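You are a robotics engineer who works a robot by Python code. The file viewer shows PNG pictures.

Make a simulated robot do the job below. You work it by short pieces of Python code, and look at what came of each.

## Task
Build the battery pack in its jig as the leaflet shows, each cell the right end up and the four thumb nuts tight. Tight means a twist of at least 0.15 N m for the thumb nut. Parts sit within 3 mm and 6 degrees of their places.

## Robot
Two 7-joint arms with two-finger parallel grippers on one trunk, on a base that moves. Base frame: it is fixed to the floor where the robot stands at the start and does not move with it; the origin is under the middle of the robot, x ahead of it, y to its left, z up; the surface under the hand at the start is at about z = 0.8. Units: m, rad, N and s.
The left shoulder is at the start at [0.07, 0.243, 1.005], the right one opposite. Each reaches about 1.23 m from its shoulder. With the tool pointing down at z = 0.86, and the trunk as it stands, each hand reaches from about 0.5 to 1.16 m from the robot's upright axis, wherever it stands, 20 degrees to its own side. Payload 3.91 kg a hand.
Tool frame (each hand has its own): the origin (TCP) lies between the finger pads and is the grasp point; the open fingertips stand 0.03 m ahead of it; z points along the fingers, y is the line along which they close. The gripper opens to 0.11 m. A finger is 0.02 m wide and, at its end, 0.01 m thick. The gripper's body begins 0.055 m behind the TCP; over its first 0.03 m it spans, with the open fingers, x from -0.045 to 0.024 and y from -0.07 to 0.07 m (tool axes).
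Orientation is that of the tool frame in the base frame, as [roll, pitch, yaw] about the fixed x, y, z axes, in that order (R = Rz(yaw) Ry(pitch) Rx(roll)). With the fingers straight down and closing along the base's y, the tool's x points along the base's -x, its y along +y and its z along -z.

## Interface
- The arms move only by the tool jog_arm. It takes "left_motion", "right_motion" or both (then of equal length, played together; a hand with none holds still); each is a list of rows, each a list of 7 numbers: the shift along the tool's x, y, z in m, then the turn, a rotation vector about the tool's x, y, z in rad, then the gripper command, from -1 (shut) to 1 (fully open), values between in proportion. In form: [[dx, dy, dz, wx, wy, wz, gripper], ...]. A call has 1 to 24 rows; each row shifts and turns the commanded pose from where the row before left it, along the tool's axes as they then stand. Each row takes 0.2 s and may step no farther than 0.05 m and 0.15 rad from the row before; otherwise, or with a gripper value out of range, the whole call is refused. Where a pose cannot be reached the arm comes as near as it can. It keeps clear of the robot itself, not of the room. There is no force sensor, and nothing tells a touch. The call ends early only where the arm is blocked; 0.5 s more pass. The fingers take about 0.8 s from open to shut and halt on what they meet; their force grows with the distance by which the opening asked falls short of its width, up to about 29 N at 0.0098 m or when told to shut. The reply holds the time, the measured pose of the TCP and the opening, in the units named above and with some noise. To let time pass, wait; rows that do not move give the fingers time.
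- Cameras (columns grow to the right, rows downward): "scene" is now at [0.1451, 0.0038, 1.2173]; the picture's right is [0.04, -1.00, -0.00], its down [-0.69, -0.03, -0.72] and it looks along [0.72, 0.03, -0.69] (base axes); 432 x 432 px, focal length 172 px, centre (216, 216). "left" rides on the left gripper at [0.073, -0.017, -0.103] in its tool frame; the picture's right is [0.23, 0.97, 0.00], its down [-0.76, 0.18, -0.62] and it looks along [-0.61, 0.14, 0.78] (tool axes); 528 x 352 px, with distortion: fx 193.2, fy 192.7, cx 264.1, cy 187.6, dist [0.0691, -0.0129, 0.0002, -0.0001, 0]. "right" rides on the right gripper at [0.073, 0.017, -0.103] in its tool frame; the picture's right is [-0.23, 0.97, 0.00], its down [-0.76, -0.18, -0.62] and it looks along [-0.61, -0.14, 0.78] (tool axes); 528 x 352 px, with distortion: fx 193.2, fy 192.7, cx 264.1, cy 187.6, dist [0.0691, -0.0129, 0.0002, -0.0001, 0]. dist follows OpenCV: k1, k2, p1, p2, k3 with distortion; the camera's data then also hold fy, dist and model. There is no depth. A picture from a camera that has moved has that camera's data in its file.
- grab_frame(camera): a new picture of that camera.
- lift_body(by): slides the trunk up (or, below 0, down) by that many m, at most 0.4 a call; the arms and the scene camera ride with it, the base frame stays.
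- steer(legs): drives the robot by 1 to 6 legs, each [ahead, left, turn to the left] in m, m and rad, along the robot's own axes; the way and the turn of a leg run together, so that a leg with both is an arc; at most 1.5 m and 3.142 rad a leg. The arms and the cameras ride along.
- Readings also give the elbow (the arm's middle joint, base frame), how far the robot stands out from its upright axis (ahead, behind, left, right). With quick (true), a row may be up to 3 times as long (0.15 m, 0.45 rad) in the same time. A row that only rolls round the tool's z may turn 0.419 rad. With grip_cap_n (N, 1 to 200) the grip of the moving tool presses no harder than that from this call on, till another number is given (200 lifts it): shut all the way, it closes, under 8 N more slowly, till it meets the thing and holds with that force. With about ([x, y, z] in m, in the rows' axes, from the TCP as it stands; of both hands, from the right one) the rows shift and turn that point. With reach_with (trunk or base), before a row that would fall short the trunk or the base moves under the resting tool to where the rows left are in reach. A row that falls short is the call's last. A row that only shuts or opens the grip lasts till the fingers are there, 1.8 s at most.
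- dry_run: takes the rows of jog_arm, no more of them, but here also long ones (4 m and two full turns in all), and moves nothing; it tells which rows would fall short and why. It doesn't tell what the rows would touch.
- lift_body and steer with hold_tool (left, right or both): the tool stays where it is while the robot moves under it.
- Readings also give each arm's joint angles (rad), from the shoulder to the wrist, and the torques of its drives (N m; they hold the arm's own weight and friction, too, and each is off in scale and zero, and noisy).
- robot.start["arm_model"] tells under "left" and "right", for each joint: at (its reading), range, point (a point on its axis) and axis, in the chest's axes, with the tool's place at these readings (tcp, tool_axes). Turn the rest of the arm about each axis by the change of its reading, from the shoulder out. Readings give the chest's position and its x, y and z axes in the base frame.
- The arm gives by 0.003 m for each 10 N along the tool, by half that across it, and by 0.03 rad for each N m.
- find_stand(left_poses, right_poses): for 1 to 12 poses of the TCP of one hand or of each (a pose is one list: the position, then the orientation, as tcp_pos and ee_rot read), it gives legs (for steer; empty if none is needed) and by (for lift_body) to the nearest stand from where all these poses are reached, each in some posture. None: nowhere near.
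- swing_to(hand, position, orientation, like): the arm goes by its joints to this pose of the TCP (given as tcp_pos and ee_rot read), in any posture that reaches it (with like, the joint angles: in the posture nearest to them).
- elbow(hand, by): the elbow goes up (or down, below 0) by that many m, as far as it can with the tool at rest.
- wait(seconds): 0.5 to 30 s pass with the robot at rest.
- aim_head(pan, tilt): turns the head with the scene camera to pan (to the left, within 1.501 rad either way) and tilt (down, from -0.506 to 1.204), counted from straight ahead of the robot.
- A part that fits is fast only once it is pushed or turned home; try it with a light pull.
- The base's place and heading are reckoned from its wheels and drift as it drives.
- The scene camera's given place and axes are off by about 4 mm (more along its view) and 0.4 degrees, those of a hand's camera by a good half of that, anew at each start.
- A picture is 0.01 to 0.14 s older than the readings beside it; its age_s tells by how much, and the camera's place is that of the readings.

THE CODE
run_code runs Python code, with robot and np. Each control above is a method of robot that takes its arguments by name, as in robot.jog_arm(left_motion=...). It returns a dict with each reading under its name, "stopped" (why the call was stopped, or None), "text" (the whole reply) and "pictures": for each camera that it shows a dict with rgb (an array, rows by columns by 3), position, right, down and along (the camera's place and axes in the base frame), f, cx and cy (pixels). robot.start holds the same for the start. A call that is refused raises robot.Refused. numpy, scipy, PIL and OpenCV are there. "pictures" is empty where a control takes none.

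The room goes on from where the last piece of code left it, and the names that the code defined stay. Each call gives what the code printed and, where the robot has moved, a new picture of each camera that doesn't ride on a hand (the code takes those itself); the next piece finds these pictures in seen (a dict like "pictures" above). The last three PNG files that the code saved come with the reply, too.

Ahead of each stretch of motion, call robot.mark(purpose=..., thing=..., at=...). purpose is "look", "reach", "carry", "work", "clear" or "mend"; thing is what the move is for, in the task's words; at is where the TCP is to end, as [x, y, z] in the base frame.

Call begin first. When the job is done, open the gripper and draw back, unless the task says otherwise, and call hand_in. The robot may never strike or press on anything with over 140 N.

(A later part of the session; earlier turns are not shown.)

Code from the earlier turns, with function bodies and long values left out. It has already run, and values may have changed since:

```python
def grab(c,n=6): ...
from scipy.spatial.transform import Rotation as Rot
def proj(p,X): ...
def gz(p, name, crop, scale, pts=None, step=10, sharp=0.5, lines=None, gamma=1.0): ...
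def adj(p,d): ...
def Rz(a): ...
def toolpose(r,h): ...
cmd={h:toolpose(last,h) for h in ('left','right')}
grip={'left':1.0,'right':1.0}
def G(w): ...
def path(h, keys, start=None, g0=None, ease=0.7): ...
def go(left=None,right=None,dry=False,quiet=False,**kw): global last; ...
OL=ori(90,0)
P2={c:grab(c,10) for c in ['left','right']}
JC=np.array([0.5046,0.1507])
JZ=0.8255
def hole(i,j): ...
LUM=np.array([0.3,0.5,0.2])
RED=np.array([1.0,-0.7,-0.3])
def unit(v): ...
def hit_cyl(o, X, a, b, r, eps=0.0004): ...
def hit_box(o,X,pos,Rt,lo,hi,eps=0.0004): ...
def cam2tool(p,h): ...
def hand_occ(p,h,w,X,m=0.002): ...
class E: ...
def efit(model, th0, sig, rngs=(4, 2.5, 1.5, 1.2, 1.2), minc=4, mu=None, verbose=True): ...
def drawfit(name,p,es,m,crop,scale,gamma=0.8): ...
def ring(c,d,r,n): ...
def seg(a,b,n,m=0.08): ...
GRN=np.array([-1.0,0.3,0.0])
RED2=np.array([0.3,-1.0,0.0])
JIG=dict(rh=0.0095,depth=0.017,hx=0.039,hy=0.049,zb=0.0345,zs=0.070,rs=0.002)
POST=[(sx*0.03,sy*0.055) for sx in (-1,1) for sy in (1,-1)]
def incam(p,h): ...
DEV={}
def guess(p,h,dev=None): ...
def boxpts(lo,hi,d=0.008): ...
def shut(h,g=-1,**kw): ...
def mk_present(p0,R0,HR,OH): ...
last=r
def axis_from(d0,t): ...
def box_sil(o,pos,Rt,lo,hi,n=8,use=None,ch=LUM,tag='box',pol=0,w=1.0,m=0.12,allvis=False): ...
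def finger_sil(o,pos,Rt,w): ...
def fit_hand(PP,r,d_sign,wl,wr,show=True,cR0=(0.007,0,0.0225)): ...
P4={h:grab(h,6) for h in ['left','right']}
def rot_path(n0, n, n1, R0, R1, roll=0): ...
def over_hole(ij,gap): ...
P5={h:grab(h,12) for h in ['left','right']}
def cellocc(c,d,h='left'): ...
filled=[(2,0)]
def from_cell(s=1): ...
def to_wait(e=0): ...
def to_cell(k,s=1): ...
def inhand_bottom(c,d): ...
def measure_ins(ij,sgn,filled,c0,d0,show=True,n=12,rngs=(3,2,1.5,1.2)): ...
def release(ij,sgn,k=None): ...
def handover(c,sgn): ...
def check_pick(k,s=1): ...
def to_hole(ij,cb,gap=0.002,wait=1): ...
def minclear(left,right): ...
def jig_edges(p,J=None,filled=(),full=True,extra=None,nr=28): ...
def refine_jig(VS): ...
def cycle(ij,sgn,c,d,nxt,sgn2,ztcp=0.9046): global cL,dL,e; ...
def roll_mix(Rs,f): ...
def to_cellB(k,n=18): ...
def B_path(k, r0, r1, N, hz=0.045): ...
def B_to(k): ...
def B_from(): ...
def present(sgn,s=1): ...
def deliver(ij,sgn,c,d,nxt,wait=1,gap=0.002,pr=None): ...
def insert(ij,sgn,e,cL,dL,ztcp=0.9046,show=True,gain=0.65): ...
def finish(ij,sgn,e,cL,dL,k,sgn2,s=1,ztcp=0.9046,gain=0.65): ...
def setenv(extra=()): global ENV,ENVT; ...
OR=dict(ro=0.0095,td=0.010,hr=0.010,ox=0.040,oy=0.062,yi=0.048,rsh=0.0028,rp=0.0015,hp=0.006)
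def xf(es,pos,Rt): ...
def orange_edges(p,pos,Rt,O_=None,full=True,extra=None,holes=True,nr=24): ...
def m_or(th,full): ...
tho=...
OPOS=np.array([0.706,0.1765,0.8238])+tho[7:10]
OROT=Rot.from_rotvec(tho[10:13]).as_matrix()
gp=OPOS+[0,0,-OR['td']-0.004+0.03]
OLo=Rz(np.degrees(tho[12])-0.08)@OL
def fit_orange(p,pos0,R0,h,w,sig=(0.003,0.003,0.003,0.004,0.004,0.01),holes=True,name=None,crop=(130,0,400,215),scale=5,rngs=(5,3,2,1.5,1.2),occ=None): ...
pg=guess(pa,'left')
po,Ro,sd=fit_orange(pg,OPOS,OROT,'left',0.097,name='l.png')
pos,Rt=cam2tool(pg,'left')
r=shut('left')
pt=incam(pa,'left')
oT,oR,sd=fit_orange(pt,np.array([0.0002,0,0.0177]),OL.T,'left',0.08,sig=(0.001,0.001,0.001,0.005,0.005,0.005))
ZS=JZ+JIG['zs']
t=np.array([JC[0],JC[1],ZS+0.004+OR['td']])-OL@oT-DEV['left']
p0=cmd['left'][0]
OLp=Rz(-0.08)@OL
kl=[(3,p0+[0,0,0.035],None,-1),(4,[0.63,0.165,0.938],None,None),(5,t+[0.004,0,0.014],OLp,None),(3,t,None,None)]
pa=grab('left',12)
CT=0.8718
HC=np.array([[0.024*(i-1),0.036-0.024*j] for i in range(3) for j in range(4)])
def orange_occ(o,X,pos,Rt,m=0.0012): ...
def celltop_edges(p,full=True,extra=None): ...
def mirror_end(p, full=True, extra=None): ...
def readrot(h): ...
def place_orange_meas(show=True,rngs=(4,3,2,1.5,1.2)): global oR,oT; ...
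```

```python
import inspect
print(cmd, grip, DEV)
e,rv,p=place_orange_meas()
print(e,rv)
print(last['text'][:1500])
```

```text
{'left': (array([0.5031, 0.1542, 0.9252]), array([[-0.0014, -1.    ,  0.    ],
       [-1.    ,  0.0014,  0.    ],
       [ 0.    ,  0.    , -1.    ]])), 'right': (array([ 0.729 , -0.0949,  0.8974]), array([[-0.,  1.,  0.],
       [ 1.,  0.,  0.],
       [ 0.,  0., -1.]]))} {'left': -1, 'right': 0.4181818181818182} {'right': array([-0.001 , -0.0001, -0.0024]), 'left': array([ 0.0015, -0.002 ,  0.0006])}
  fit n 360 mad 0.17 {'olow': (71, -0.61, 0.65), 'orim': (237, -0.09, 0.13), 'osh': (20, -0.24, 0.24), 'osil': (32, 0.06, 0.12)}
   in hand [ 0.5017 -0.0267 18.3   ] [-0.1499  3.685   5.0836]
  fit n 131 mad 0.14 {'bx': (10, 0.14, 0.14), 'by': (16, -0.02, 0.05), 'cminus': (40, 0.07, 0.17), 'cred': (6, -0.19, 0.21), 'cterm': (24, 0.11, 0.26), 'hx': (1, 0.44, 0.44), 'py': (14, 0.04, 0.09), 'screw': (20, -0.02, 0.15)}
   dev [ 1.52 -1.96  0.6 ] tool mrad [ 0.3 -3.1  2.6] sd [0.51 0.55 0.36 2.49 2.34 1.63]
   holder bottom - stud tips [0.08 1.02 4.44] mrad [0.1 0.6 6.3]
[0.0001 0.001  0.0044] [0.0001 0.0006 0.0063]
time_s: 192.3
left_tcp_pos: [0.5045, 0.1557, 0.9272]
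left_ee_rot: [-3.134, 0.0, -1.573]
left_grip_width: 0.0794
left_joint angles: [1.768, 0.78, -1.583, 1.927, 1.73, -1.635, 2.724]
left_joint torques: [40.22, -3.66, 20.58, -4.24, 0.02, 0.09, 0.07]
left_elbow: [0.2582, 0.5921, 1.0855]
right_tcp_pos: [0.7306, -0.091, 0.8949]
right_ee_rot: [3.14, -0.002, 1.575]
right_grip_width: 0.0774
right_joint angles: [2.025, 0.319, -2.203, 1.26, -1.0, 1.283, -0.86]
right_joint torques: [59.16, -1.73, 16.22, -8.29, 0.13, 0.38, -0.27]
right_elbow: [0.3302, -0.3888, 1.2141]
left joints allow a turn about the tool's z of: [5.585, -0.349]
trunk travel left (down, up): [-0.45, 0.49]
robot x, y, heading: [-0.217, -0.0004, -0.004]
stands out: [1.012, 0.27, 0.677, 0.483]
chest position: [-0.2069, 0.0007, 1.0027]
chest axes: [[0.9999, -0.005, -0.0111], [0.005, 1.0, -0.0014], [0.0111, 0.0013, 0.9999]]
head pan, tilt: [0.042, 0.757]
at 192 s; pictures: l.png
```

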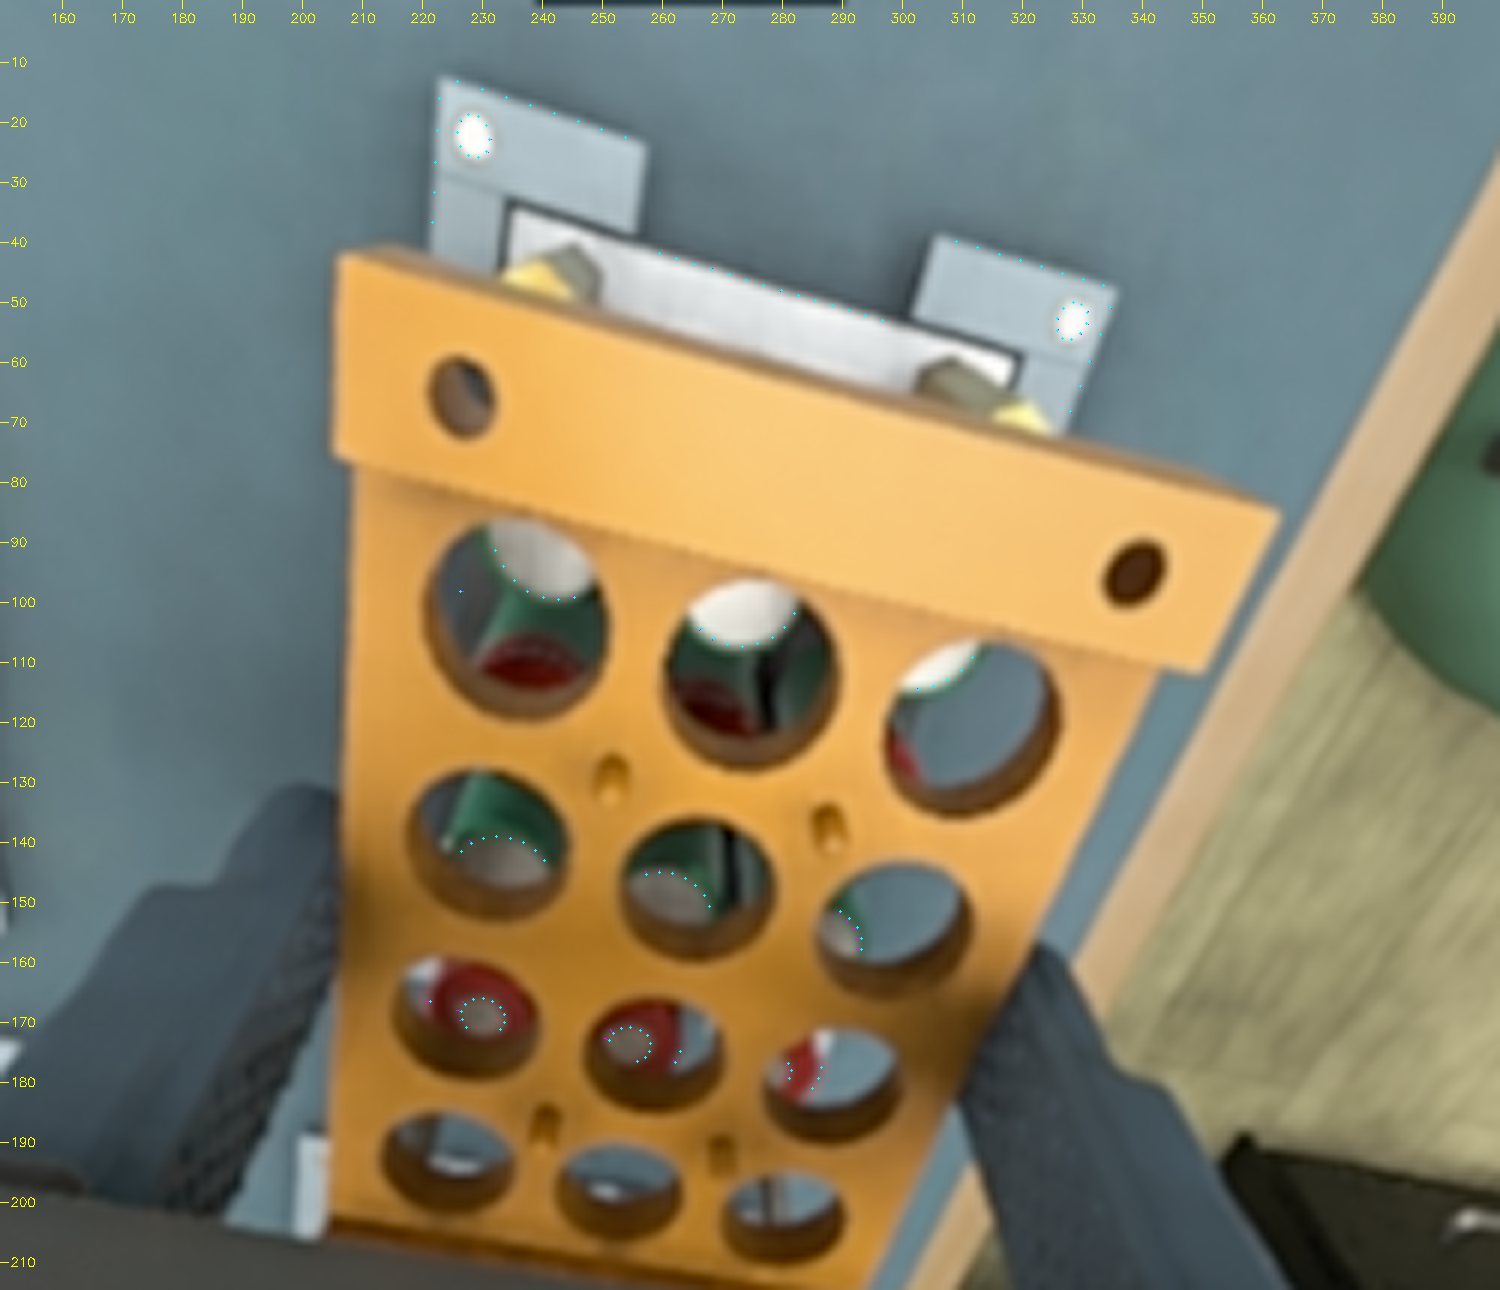

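```python
robot.mark(purpose='carry',thing='orange cell holder',at=[0.503,0.1534,0.888])
p0_,R0_=cmd['left']
Rn=Rot.from_rotvec([0,0,-0.0055]).as_matrix()@R0_
go(left=[(2,p0_+np.array([0,-0.0008,-0.0032]),Rn,None)])
e,rv,p=place_orange_meas()
```

```text
t193.0 left [0.5052 0.1522 0.9227] dev mm [ 2.1 -1.2  0.7] mrad [-0.1 -6.6 -3.3] w 0.0794 q [ 1.76  0.78 -1.58  1.92  1.73 -1.63  2.72] tau [40.66 -5.07 19.83 -4.04 -0.07 -0.03  0.08]
  fit n 360 mad 0.16 {'olow': (75, -0.46, 0.51), 'orim': (233, -0.08, 0.13), 'osh': (20, -0.29, 0.29), 'osil': (32, 0.06, 0.1)}
   in hand [ 0.5021 -0.0318 18.2743] [-0.2124  3.3298  5.0624]
  fit n 118 mad 0.12 {'bx': (8, 0.11, 0.11), 'by': (16, -0.01, 0.05), 'cminus': (37, 0.04, 0.21), 'cred': (10, 0.4, 0.44), 'cterm': (12, 0.22, 0.22), 'py': (14, 0.03, 0.08), 'screw': (20, -0.01, 0.12), 'stud': (1, 0.23, 0.23)}
   dev [ 1.93 -2.96  0.6 ] tool mrad [-0.1 -1.7 -0.8] sd [0.52 0.56 0.37 2.56 2.38 1.72]
   holder bottom - stud tips [ 0.45 -0.8   1.26] mrad [-0.3  1.6 -2.7]
at 193 s; pictures: scene, l.png
```

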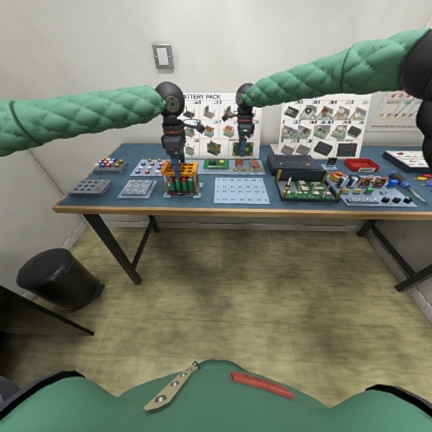

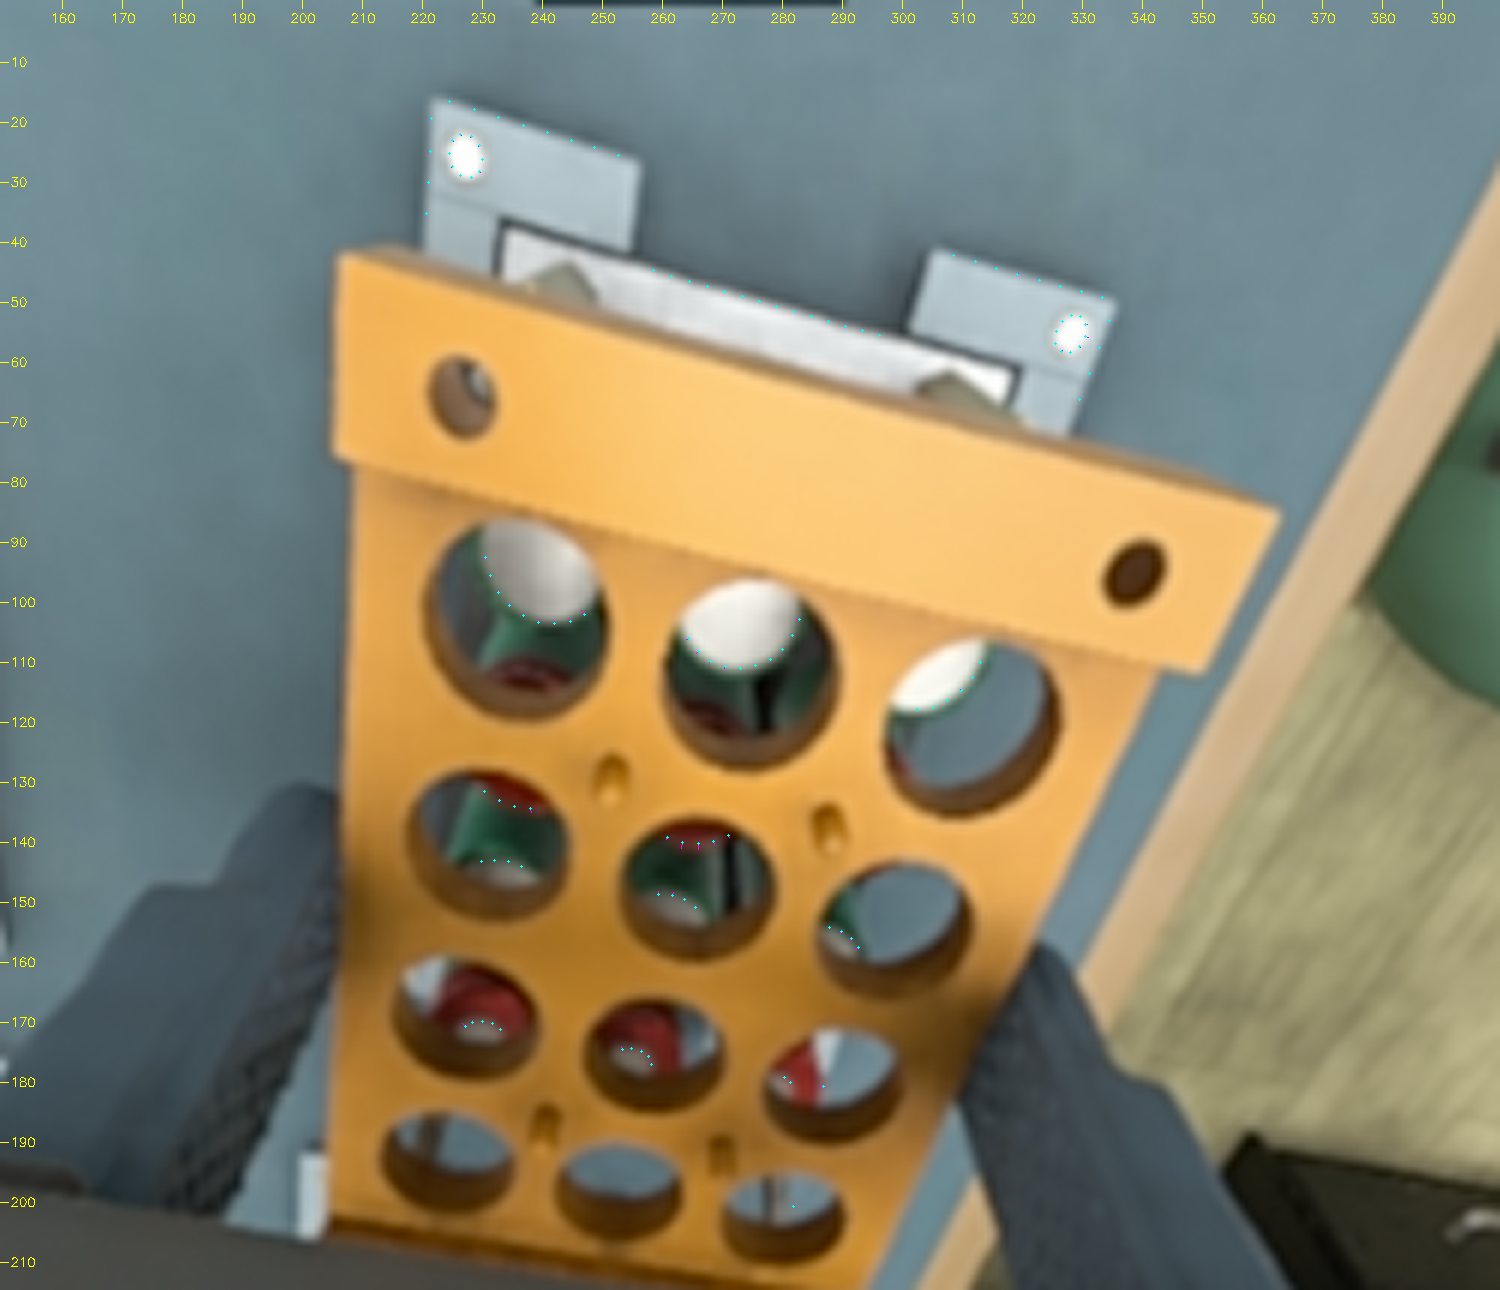

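```python
p0_,R0_=cmd['left']
Rn=Rot.from_rotvec([0,0,0.001]).as_matrix()@R0_
go(left=[(1,p0_+np.array([-0.0002,0.0004,-0.0006]),Rn,None),(3,p0_+np.array([-0.0002,0.0004,-0.0045]),Rn,None)])
e,rv,p=place_orange_meas()
```

```text
t194.1 left [0.5046 0.154  0.9193] dev mm [1.7 0.2 1.8] mrad [-1.1 -6.6 -4.3] w 0.0794 q [ 1.76  0.78 -1.58  1.93  1.72 -1.63  2.72] tau [40.27 -4.31 19.86 -3.87  0.01 -0.17  0.08]
  fit n 356 mad 0.16 {'olow': (72, -0.52, 0.54), 'orim': (232, -0.08, 0.13), 'osh': (20, -0.29, 0.29), 'osil': (32, 0.08, 0.11)}
   in hand [ 0.4932 -0.0257 18.2866] [-0.7722  3.2994  5.1535]
  fit n 113 mad 0.11 {'bx': (8, 0.19, 0.19), 'by': (16, -0.01, 0.04), 'cminus': (36, -0.05, 0.16), 'cred': (13, 0.11, 0.3), 'cterm': (6, 0.44, 0.44), 'py': (14, 0.01, 0.05), 'screw': (20, 0.06, 0.1)}
   dev [ 1.52 -2.36  1.47] tool mrad [ 0.2 -1.1 -1. ] sd [0.51 0.55 0.37 2.55 2.37 1.75]
   holder bottom - stud tips [-0.18  0.22 -2.37] mrad [-0.5  2.2 -1.8]
at 194 s; pictures: scene, l.png
```

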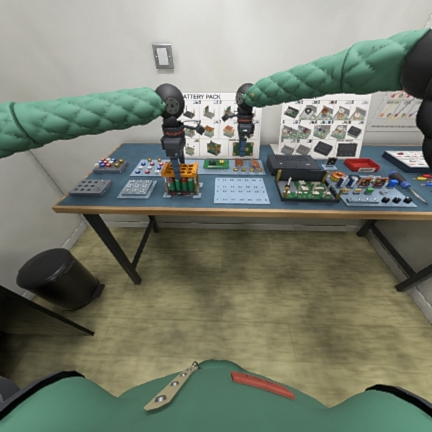

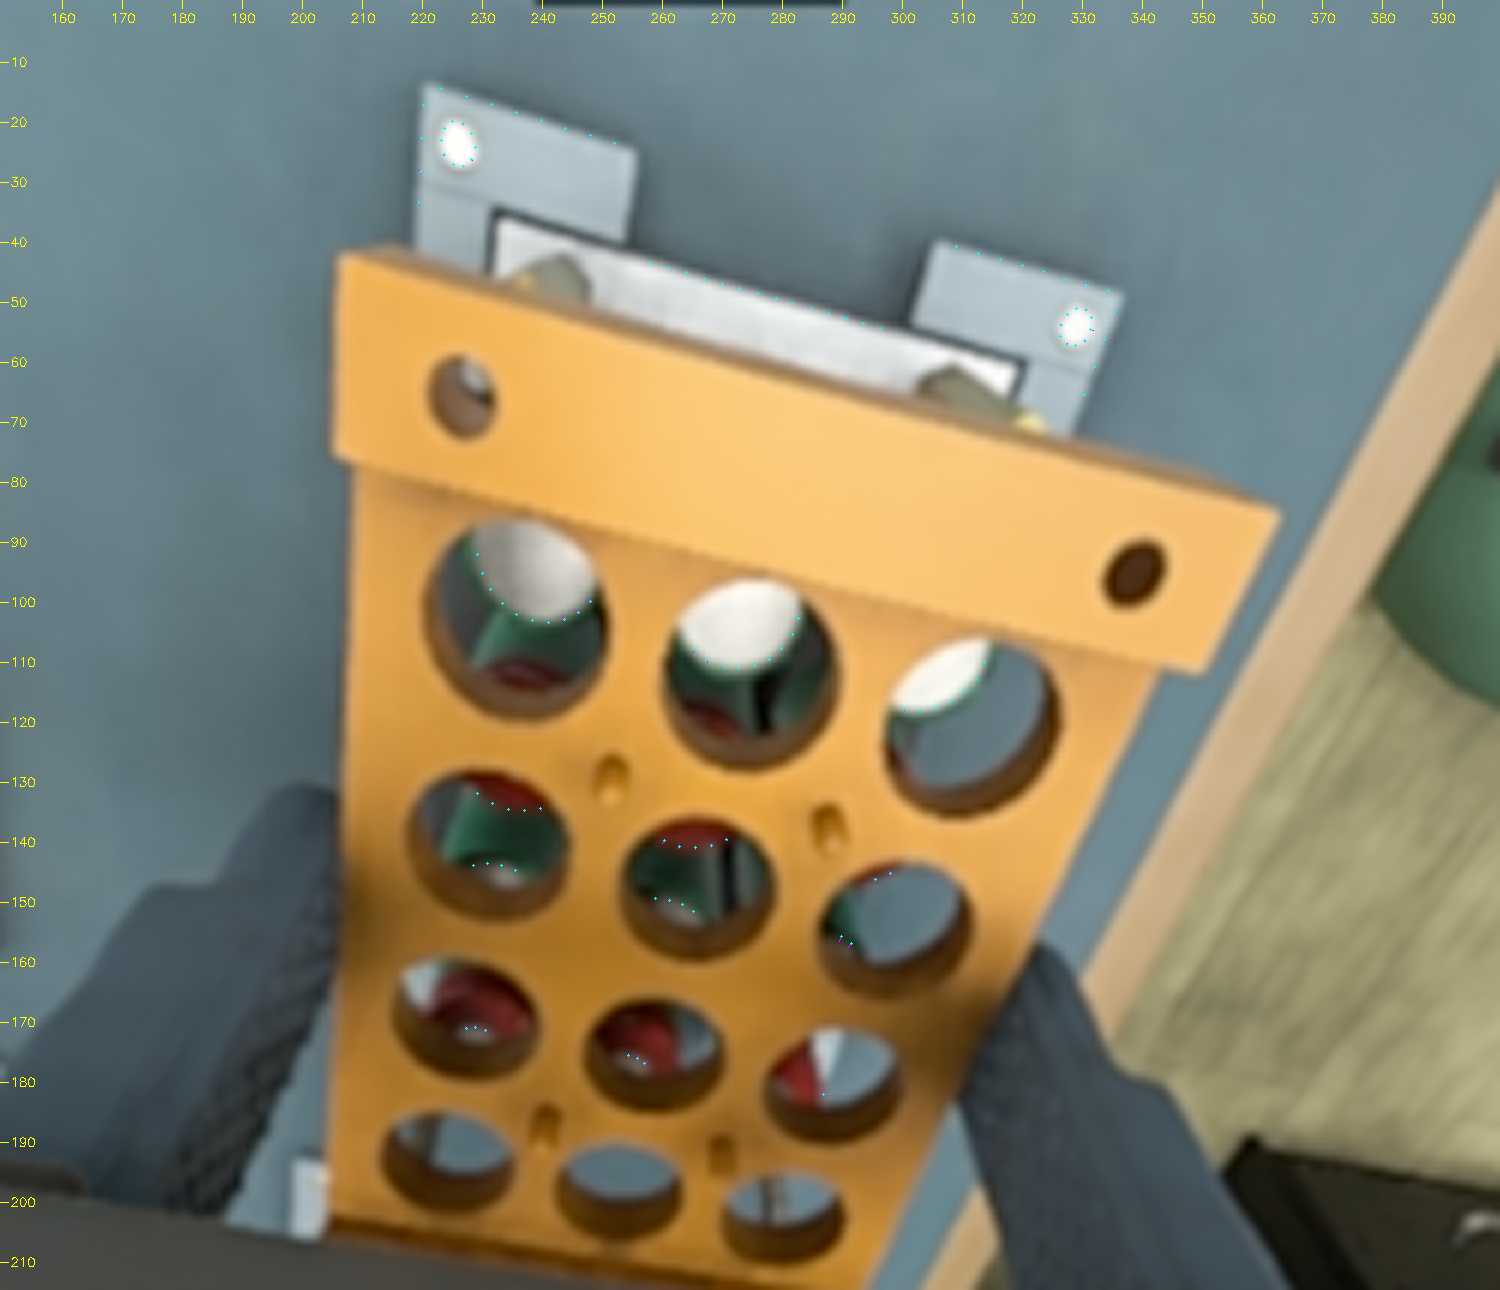

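```python
p0_,R0_=cmd['left']
go(left=[(4,p0_+np.array([0,0,-0.007]),None,None)])
if last['left_joint torques'][0]>36:
    go(left=[(6,p0_+np.array([0,0,-0.0225]),None,None)])
e,rv,p=place_orange_meas()
```

```text
t195.1 left [0.5053 0.1536 0.9119] dev mm [ 2.4 -0.2  1.4] mrad [-0.  -6.6 -2.3] w 0.0794 q [ 1.75  0.78 -1.59  1.93  1.71 -1.62  2.72] tau [39.96 -4.55 20.   -3.23  0.11  0.05  0.08]
t196.6 left [0.505  0.1522 0.8989] dev mm [ 2.1 -1.6  3.9] mrad [-0.  -6.6 -3.3] w 0.0794 q [ 1.73  0.78 -1.6   1.94  1.7  -1.61  2.72] tau [40.09 -4.11 19.53 -2.77  0.08  0.1   0.01]
  fit n 286 mad 0.12 {'orim': (244, -0.09, 0.12), 'osh': (9, -0.38, 0.38), 'osil': (33, 0.07, 0.1)}
   in hand [ 0.6094 -0.0569 18.2805] [-1.482   2.6971  4.4389]
  fit n 189 mad 0.17 {'bx': (8, 0.13, 0.14), 'by': (16, 0.01, 0.1), 'cminus': (36, 0.03, 0.23), 'cterm': (74, 0.02, 0.21), 'py': (14, 0.04, 0.07), 'screw': (20, 0.06, 0.13), 'stud': (1, -0.14, 0.14), 'tip': (20, -0.1, 0.14)}
   dev [ 1.24 -3.32  1.9 ] tool mrad [ 1.2 -3.3 -0.7] sd [0.28 0.25 0.22 1.39 1.66 1.35]
   holder bottom - stud tips [ -0.36  -0.84 -24.44] mrad [-0.3 -0.6 -2.1]
at 197 s; pictures: scene, l.png
```

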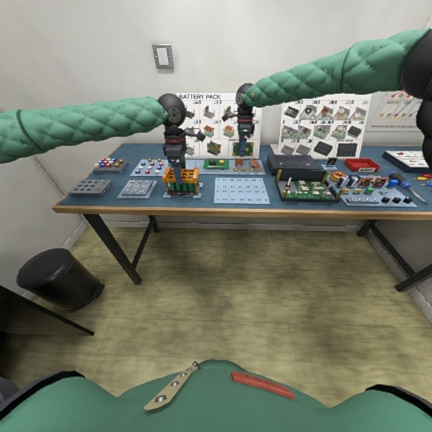

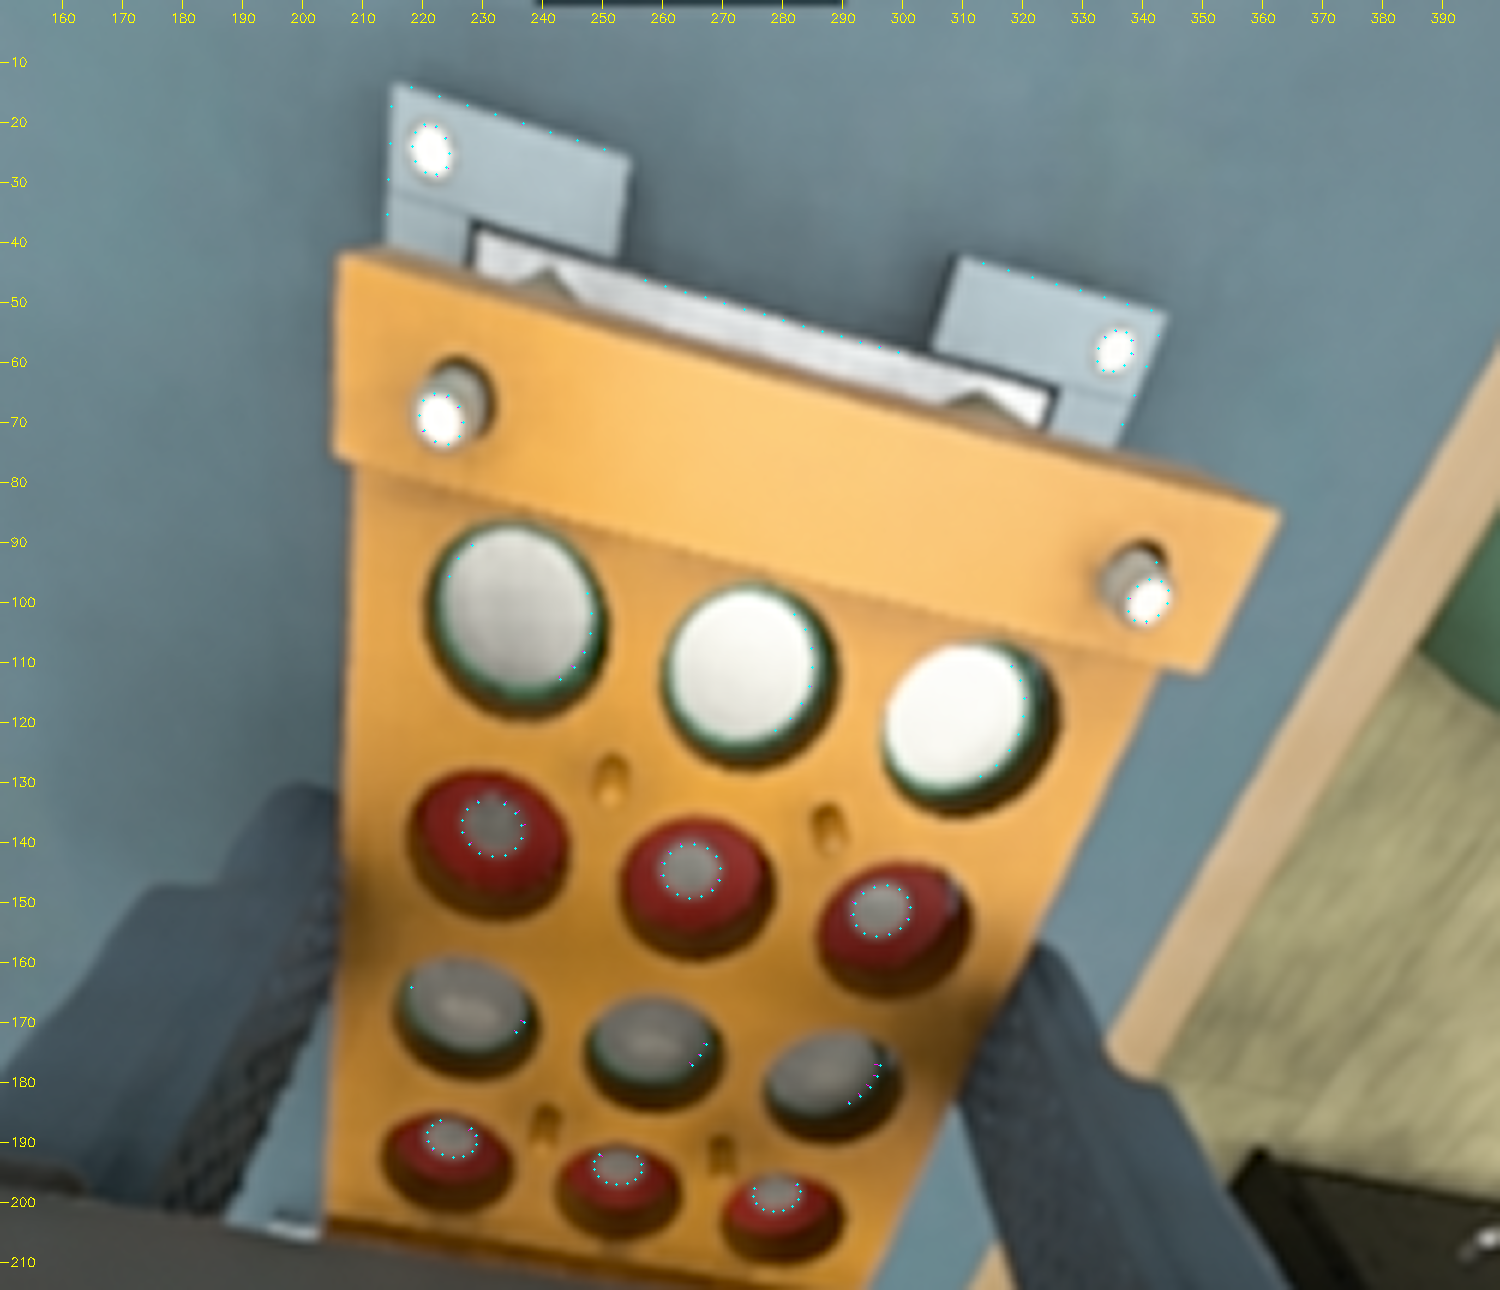

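```python
p0_,R0_=cmd['left']
go(left=[(5,p0_+np.array([0.0002,0.0005,-0.0105]),None,None)])
e,rv,p=place_orange_meas()
```

```text
t197.8 left [0.5042 0.1531 0.8897] dev mm [ 1.1 -1.2  5.2] mrad [-3.  -5.6 -4.3] w 0.0794 q [ 1.72  0.78 -1.6   1.94  1.69 -1.6   2.72] tau [34.39 -4.96 15.43 -2.6   0.07  0.18 -0.01]
  fit n 304 mad 0.34 {'olow': (9, 0.05, 0.27), 'orim': (251, -0.42, 0.42), 'osh': (11, 0.07, 0.33), 'osil': (33, -0.01, 0.11)}
   in hand [ 0.8279 -0.0537 18.0998] [-2.8354  3.8042  4.319 ]
  fit n 294 mad 0.19 {'bx': (7, 0.18, 0.18), 'by': (16, -0.01, 0.12), 'cminus': (144, 0.25, 0.27), 'cterm': (72, 0.07, 0.13), 'py': (14, -0.03, 0.09), 'screw': (20, 0.04, 0.19), 'stud': (1, -0.96, 0.96), 'tip': (20, -0.18, 0.32)}
   dev [ 1.15 -3.35  5.42] tool mrad [-1.  -2.4 -1.2] sd [0.26 0.23 0.18 1.34 1.65 1.28]
   holder bottom - stud tips [ -0.29  -0.66 -31.24] mrad [-3.8  1.4 -2.8]
at 198 s; pictures: scene, l.png
```

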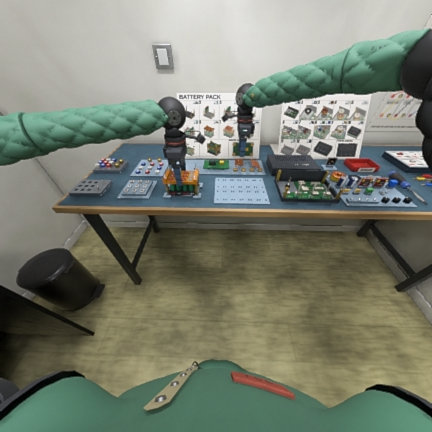

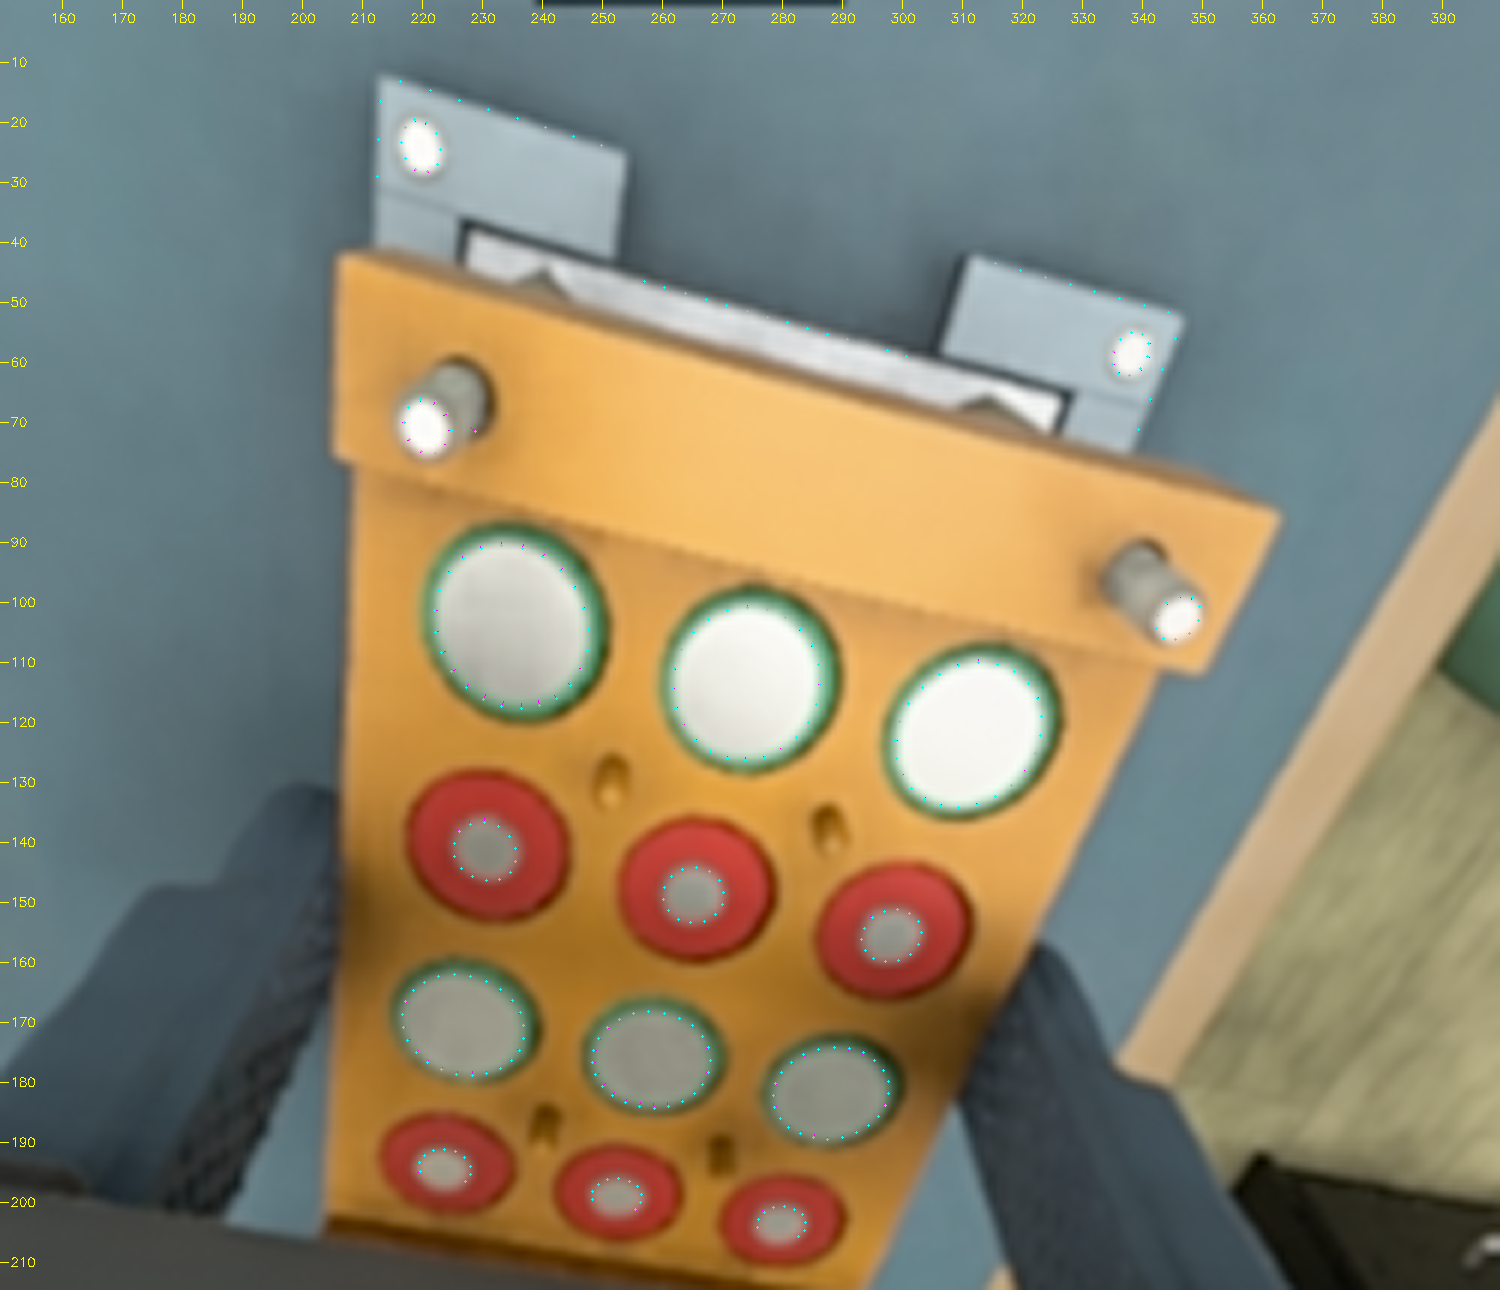

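```python
print(JIG)
for k in ['P4','P5']:
    v=globals()[k]
    print(k, {c:np.round(v[c]['position'],3) for c in v} if 'rgb' not in v else np.round(v['position'],3))
pp=P2['right']
def m(th,full):
    p=adj(pp,th)
    return [(p,jig_edges(p,filled=(),full=full))]
th,sd,M=efit(m,np.zeros(6),[0.003]*3+[0.004]*3,rngs=(4,3,2,1.5,1.2))
pq=adj(pp,th); print(th)
L=[]
for sx,sy in POST:
    for z in (0.860,0.862):
        X,T,O=ring(np.array([JC[0]+sx,JC[1]+sy,z]),np.array([0,0,1.]),0.0052,24)
        q=proj(pq,X); L.append(np.vstack([q,q[:1]]))
allq=np.vstack(L); c0=allq.min(0)-15;c1=allq.max(0)+15
crop=(int(max(0,c0[0])),int(max(0,c0[1])),int(c1[0]),int(c1[1])); print(crop)
gz(pq,'a.png',crop,12,lines=L); gz(pq,'b.png',crop,12)
```

```text
{'rh': np.float64(0.009258765152844208), 'depth': np.float64(0.017378016951175072), 'hx': np.float64(0.039719936733026595), 'hy': np.float64(0.0483846736066564), 'zb': 0.0345, 'zs': np.float64(0.06773492128050745), 'rs': np.float64(0.0024603231543450727), 'py': np.float64(0.061690698241248544), 'px': 0.04, 'zp': np.float64(-0.018386193167405793), 'rtip': np.float64(0.0016854360333219247), 'sx': np.float64(0.04584857579455222), 'sy': np.float64(0.06795169738656981), 'zbr': np.float64(-0.01724831965582813), 'rsc': np.float64(0.002280140040800509), 'bx': np.float64(0.05076080314672674), 'by': np.float64(0.07292652335315042)}
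P4 {'left': array([0.52 , 0.057, 1.127]), 'right': array([0.522, 0.004, 1.037])}
P5 {'left': array([0.547, 0.116, 1.02 ]), 'right': array([ 0.407, -0.012,  0.967])}
  fit n 153 mad 0.22 {'bx': (8, -0.39, 0.39), 'by': (8, 1.09, 1.09), 'floor': (1, -1.27, 1.27), 'hx': (7, 0.37, 0.37), 'hy': (9, 0.04, 0.05), 'hyb': (9, -0.94, 0.94), 'py': (6, 1.26, 1.26), 'rim': (71, 0.07, 0.14), 'screw': (10, -0.28, 0.74), 'stud': (14, -0.21, 0.21), 'tip': (10, -0.16, 0.21)}
[-0.0007 -0.0013 -0.003   0.0021 -0.0016  0.0037]
(0, 0, 700, 836)
at 198 s; pictures: none, as the robot has not moved
```

```python
for nm,pp,name in (('P4r',P4['right'],'a.png'),('P5r',P5['right'],'b.png')):
    def m(th,full):
        p=adj(pp,th)
        return [(p,jig_edges(p,filled=(),full=full))]
    try:
        th,sd,M=efit(m,np.zeros(6),[0.003]*3+[0.004]*3,rngs=(4,3,2,1.5,1.2))
    except Exception as ex: print(ex); th=np.zeros(6)
    pq=adj(pp,th); print(nm,th)
    L=[]
    for sx,sy in POST:
        for z in (0.860,0.862):
            X,T,O=ring(np.array([JC[0]+sx,JC[1]+sy,z]),np.array([0,0,1.]),0.0052,24)
            q=proj(pq,X); L.append(np.vstack([q,q[:1]]))
    print([np.round(l.mean(0)) for l in L])
    gz(pq,name,(0,0,528,352),3,step=50,lines=L)
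```

```text
fit n 65 mad 0.50 {'hx': (1, -0.27, 0.27), 'rim': (35, -0.08, 0.5), 'stud': (17, -0.86, 0.91), 'tip': (12, -0.1, 0.13)}
P4r [-0.0027 -0.0027 -0.0016 -0.0022  0.0013  0.0004]
[array([261., 196.]), array([261., 195.]), array([259., 272.]), array([259., 271.]), array([304., 189.]), array([304., 188.]), array([323., 265.]), array([323., 264.])]
  fit n 216 mad 0.37 {'bx': (10, -0.16, 0.16), 'by': (16, 0.32, 0.32), 'hx': (11, 0.49, 0.49), 'hy': (12, 0.48, 0.48), 'hyb': (13, -0.37, 0.37), 'py': (13, 0.89, 0.89), 'rim': (106, 0.34, 0.35), 'screw': (17, 0.02, 0.3), 'stud': (16, -0.22, 0.26), 'tip': (2, -0.66, 0.66)}
P5r [ 0.0001  0.0001 -0.0049  0.0041 -0.0048 -0.0026]
[array([694.,  86.]), array([691.,  89.]), array([496., 123.]), array([500., 124.]), array([657., 174.]), array([661., 176.]), array([453., 204.]), array([455., 206.])]
at 198 s; pictures: a.png, b.png
```

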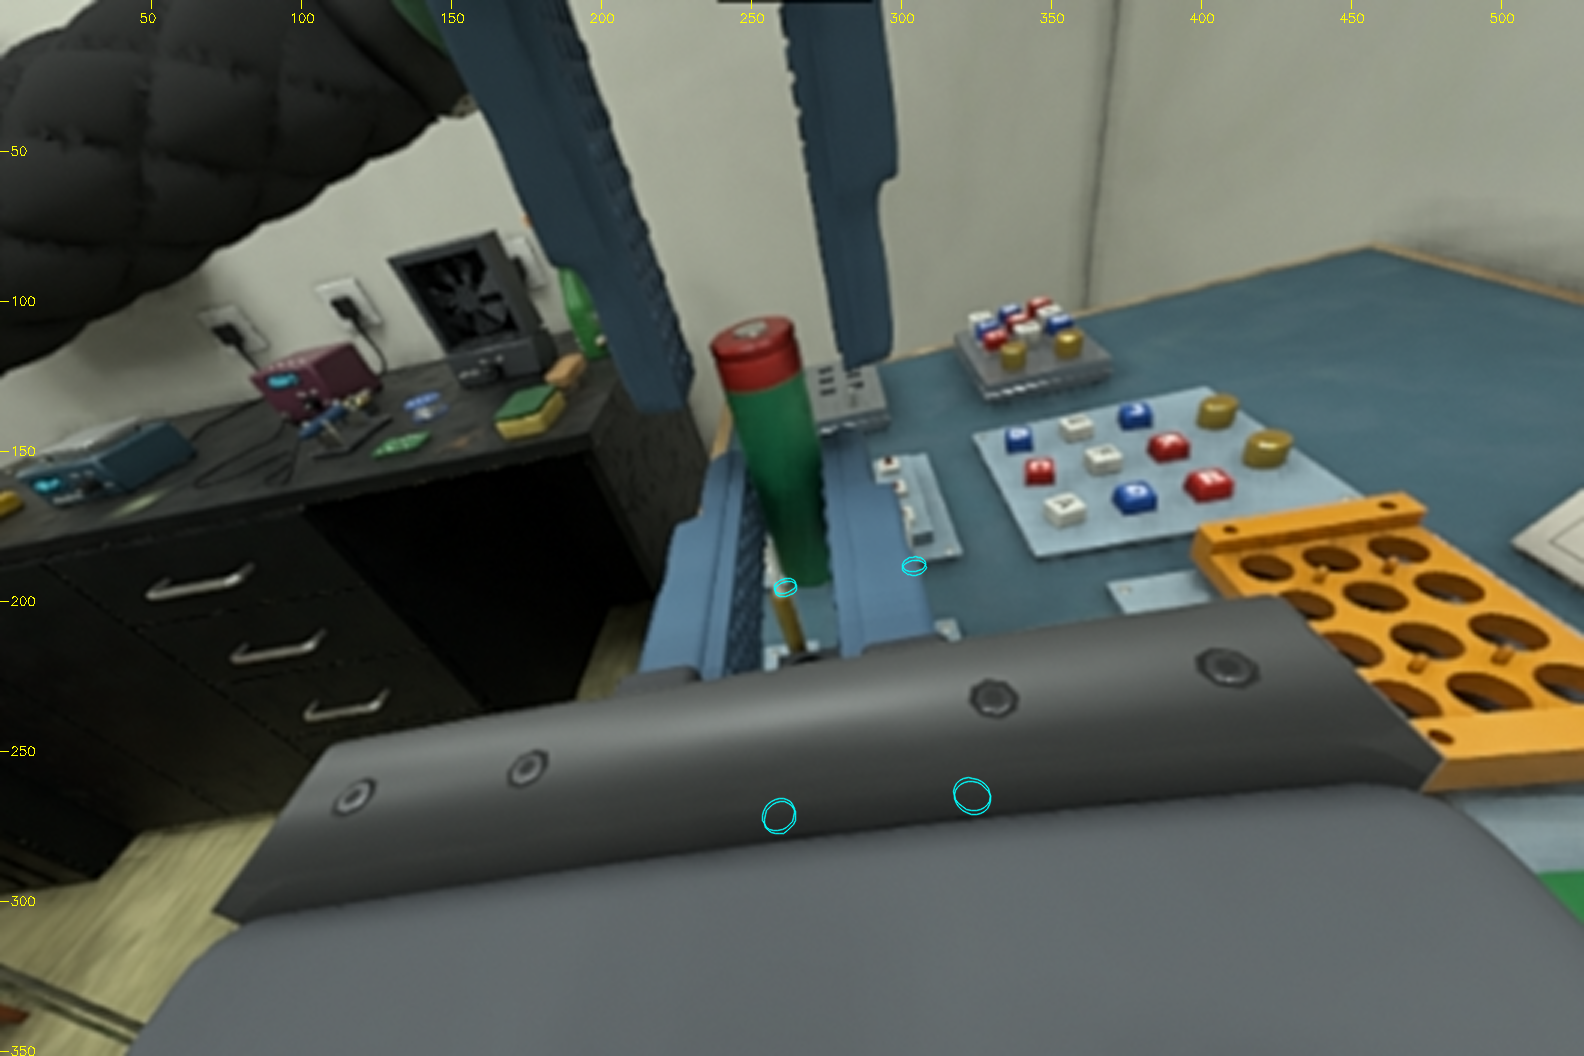

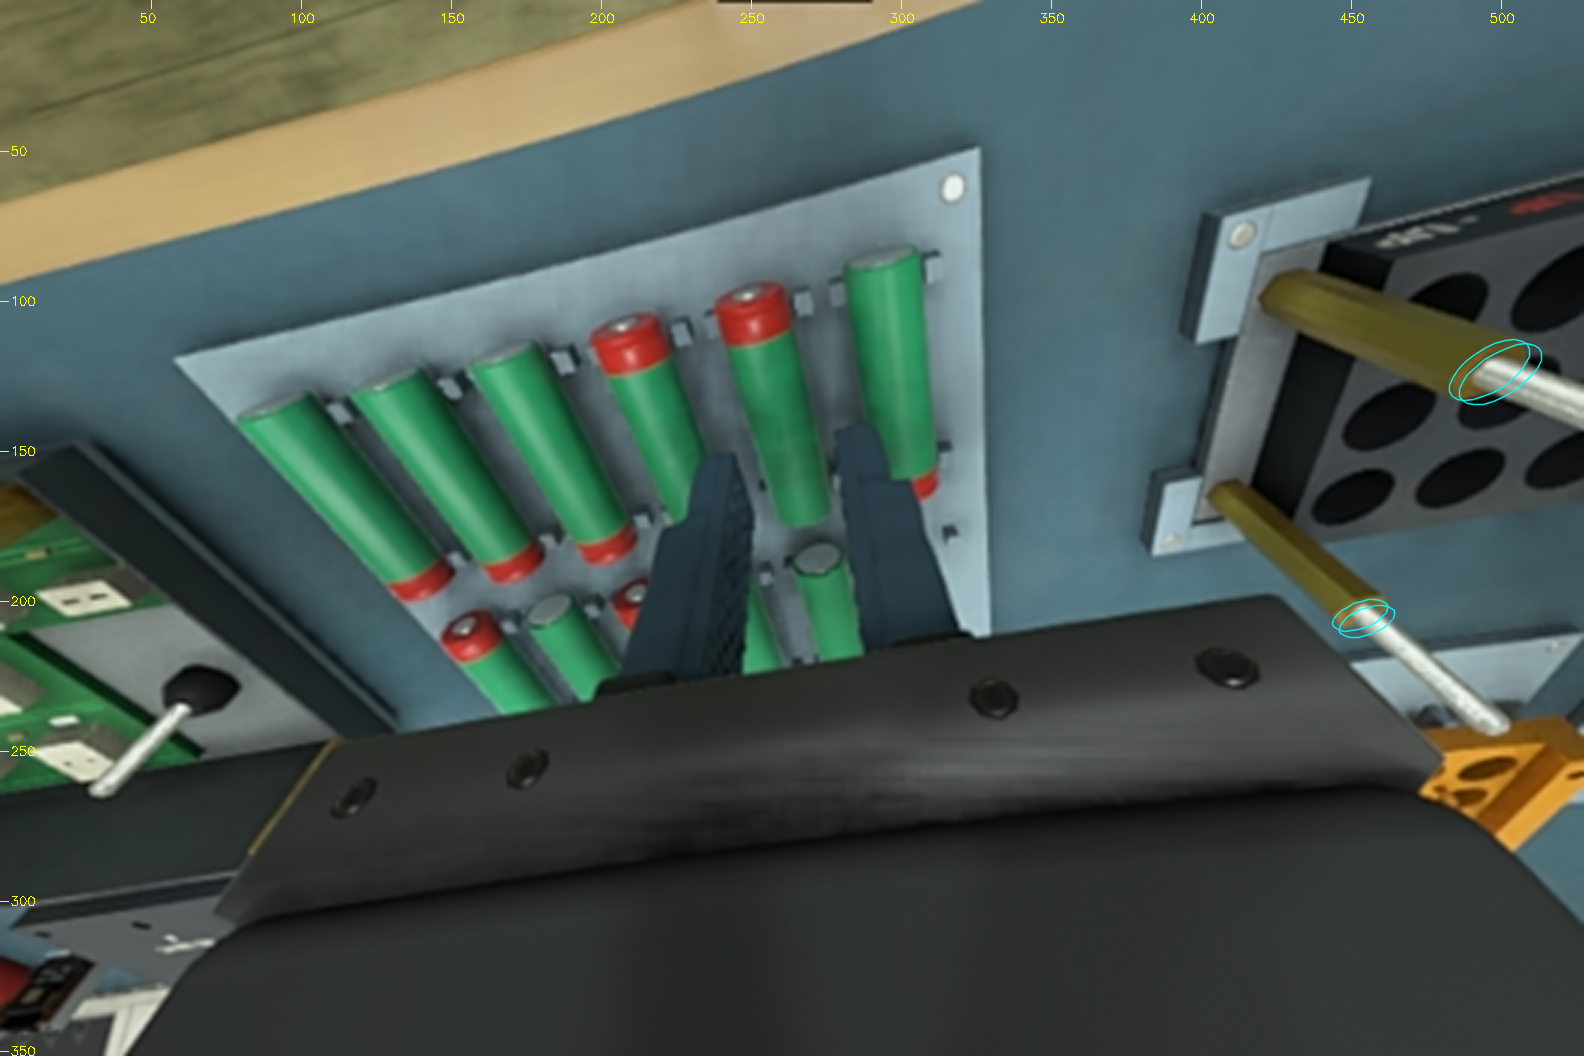

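```python
pp=P5['right']
def m(th,full):
    p=adj(pp,th)
    return [(p,jig_edges(p,filled=(),full=full,extra=lambda X:hand_occ(p,'right',0.03,X)))]
th,sd,M=efit(m,np.zeros(6),[0.005]*3+[0.01]*3,rngs=(6,5,4,3,2,1.5,1.2))
pq=adj(pp,th);print(th)
L=[];pts=[]
for sx,sy in POST:
    if sy>0: continue
    for z in (0.860,0.862):
        X,T,O=ring(np.array([JC[0]+sx,JC[1]+sy,z]),np.array([0,0,1.]),0.0025,24)
        q=proj(pq,X); L.append(np.vstack([q,q[:1]]))
    pts.append(proj(pq,np.array([JC[0]+sx,JC[1]+sy,ZS])))
gz(pq,'a.png',(390,70,528,255),8,lines=L,pts=pts,gamma=0.8)
drawfit('b.png',pq,m(th,True)[0][1],M[0],(370,40,528,255),6)
```

```text
fit n 193 mad 0.26 {'bx': (8, -0.22, 0.22), 'by': (16, 0.2, 0.2), 'hx': (4, 0.08, 0.08), 'hy': (12, 0.23, 0.23), 'hyb': (13, -0.26, 0.26), 'py': (14, 0.75, 0.75), 'rim': (104, 0.27, 0.28), 'screw': (14, -0.06, 0.25), 'stud': (6, -0.11, 0.12), 'tip': (2, -0.16, 0.58)}
[-0.0004 -0.0005 -0.0078  0.0156 -0.0098 -0.0055]
at 198 s; pictures: a.png, b.png
```

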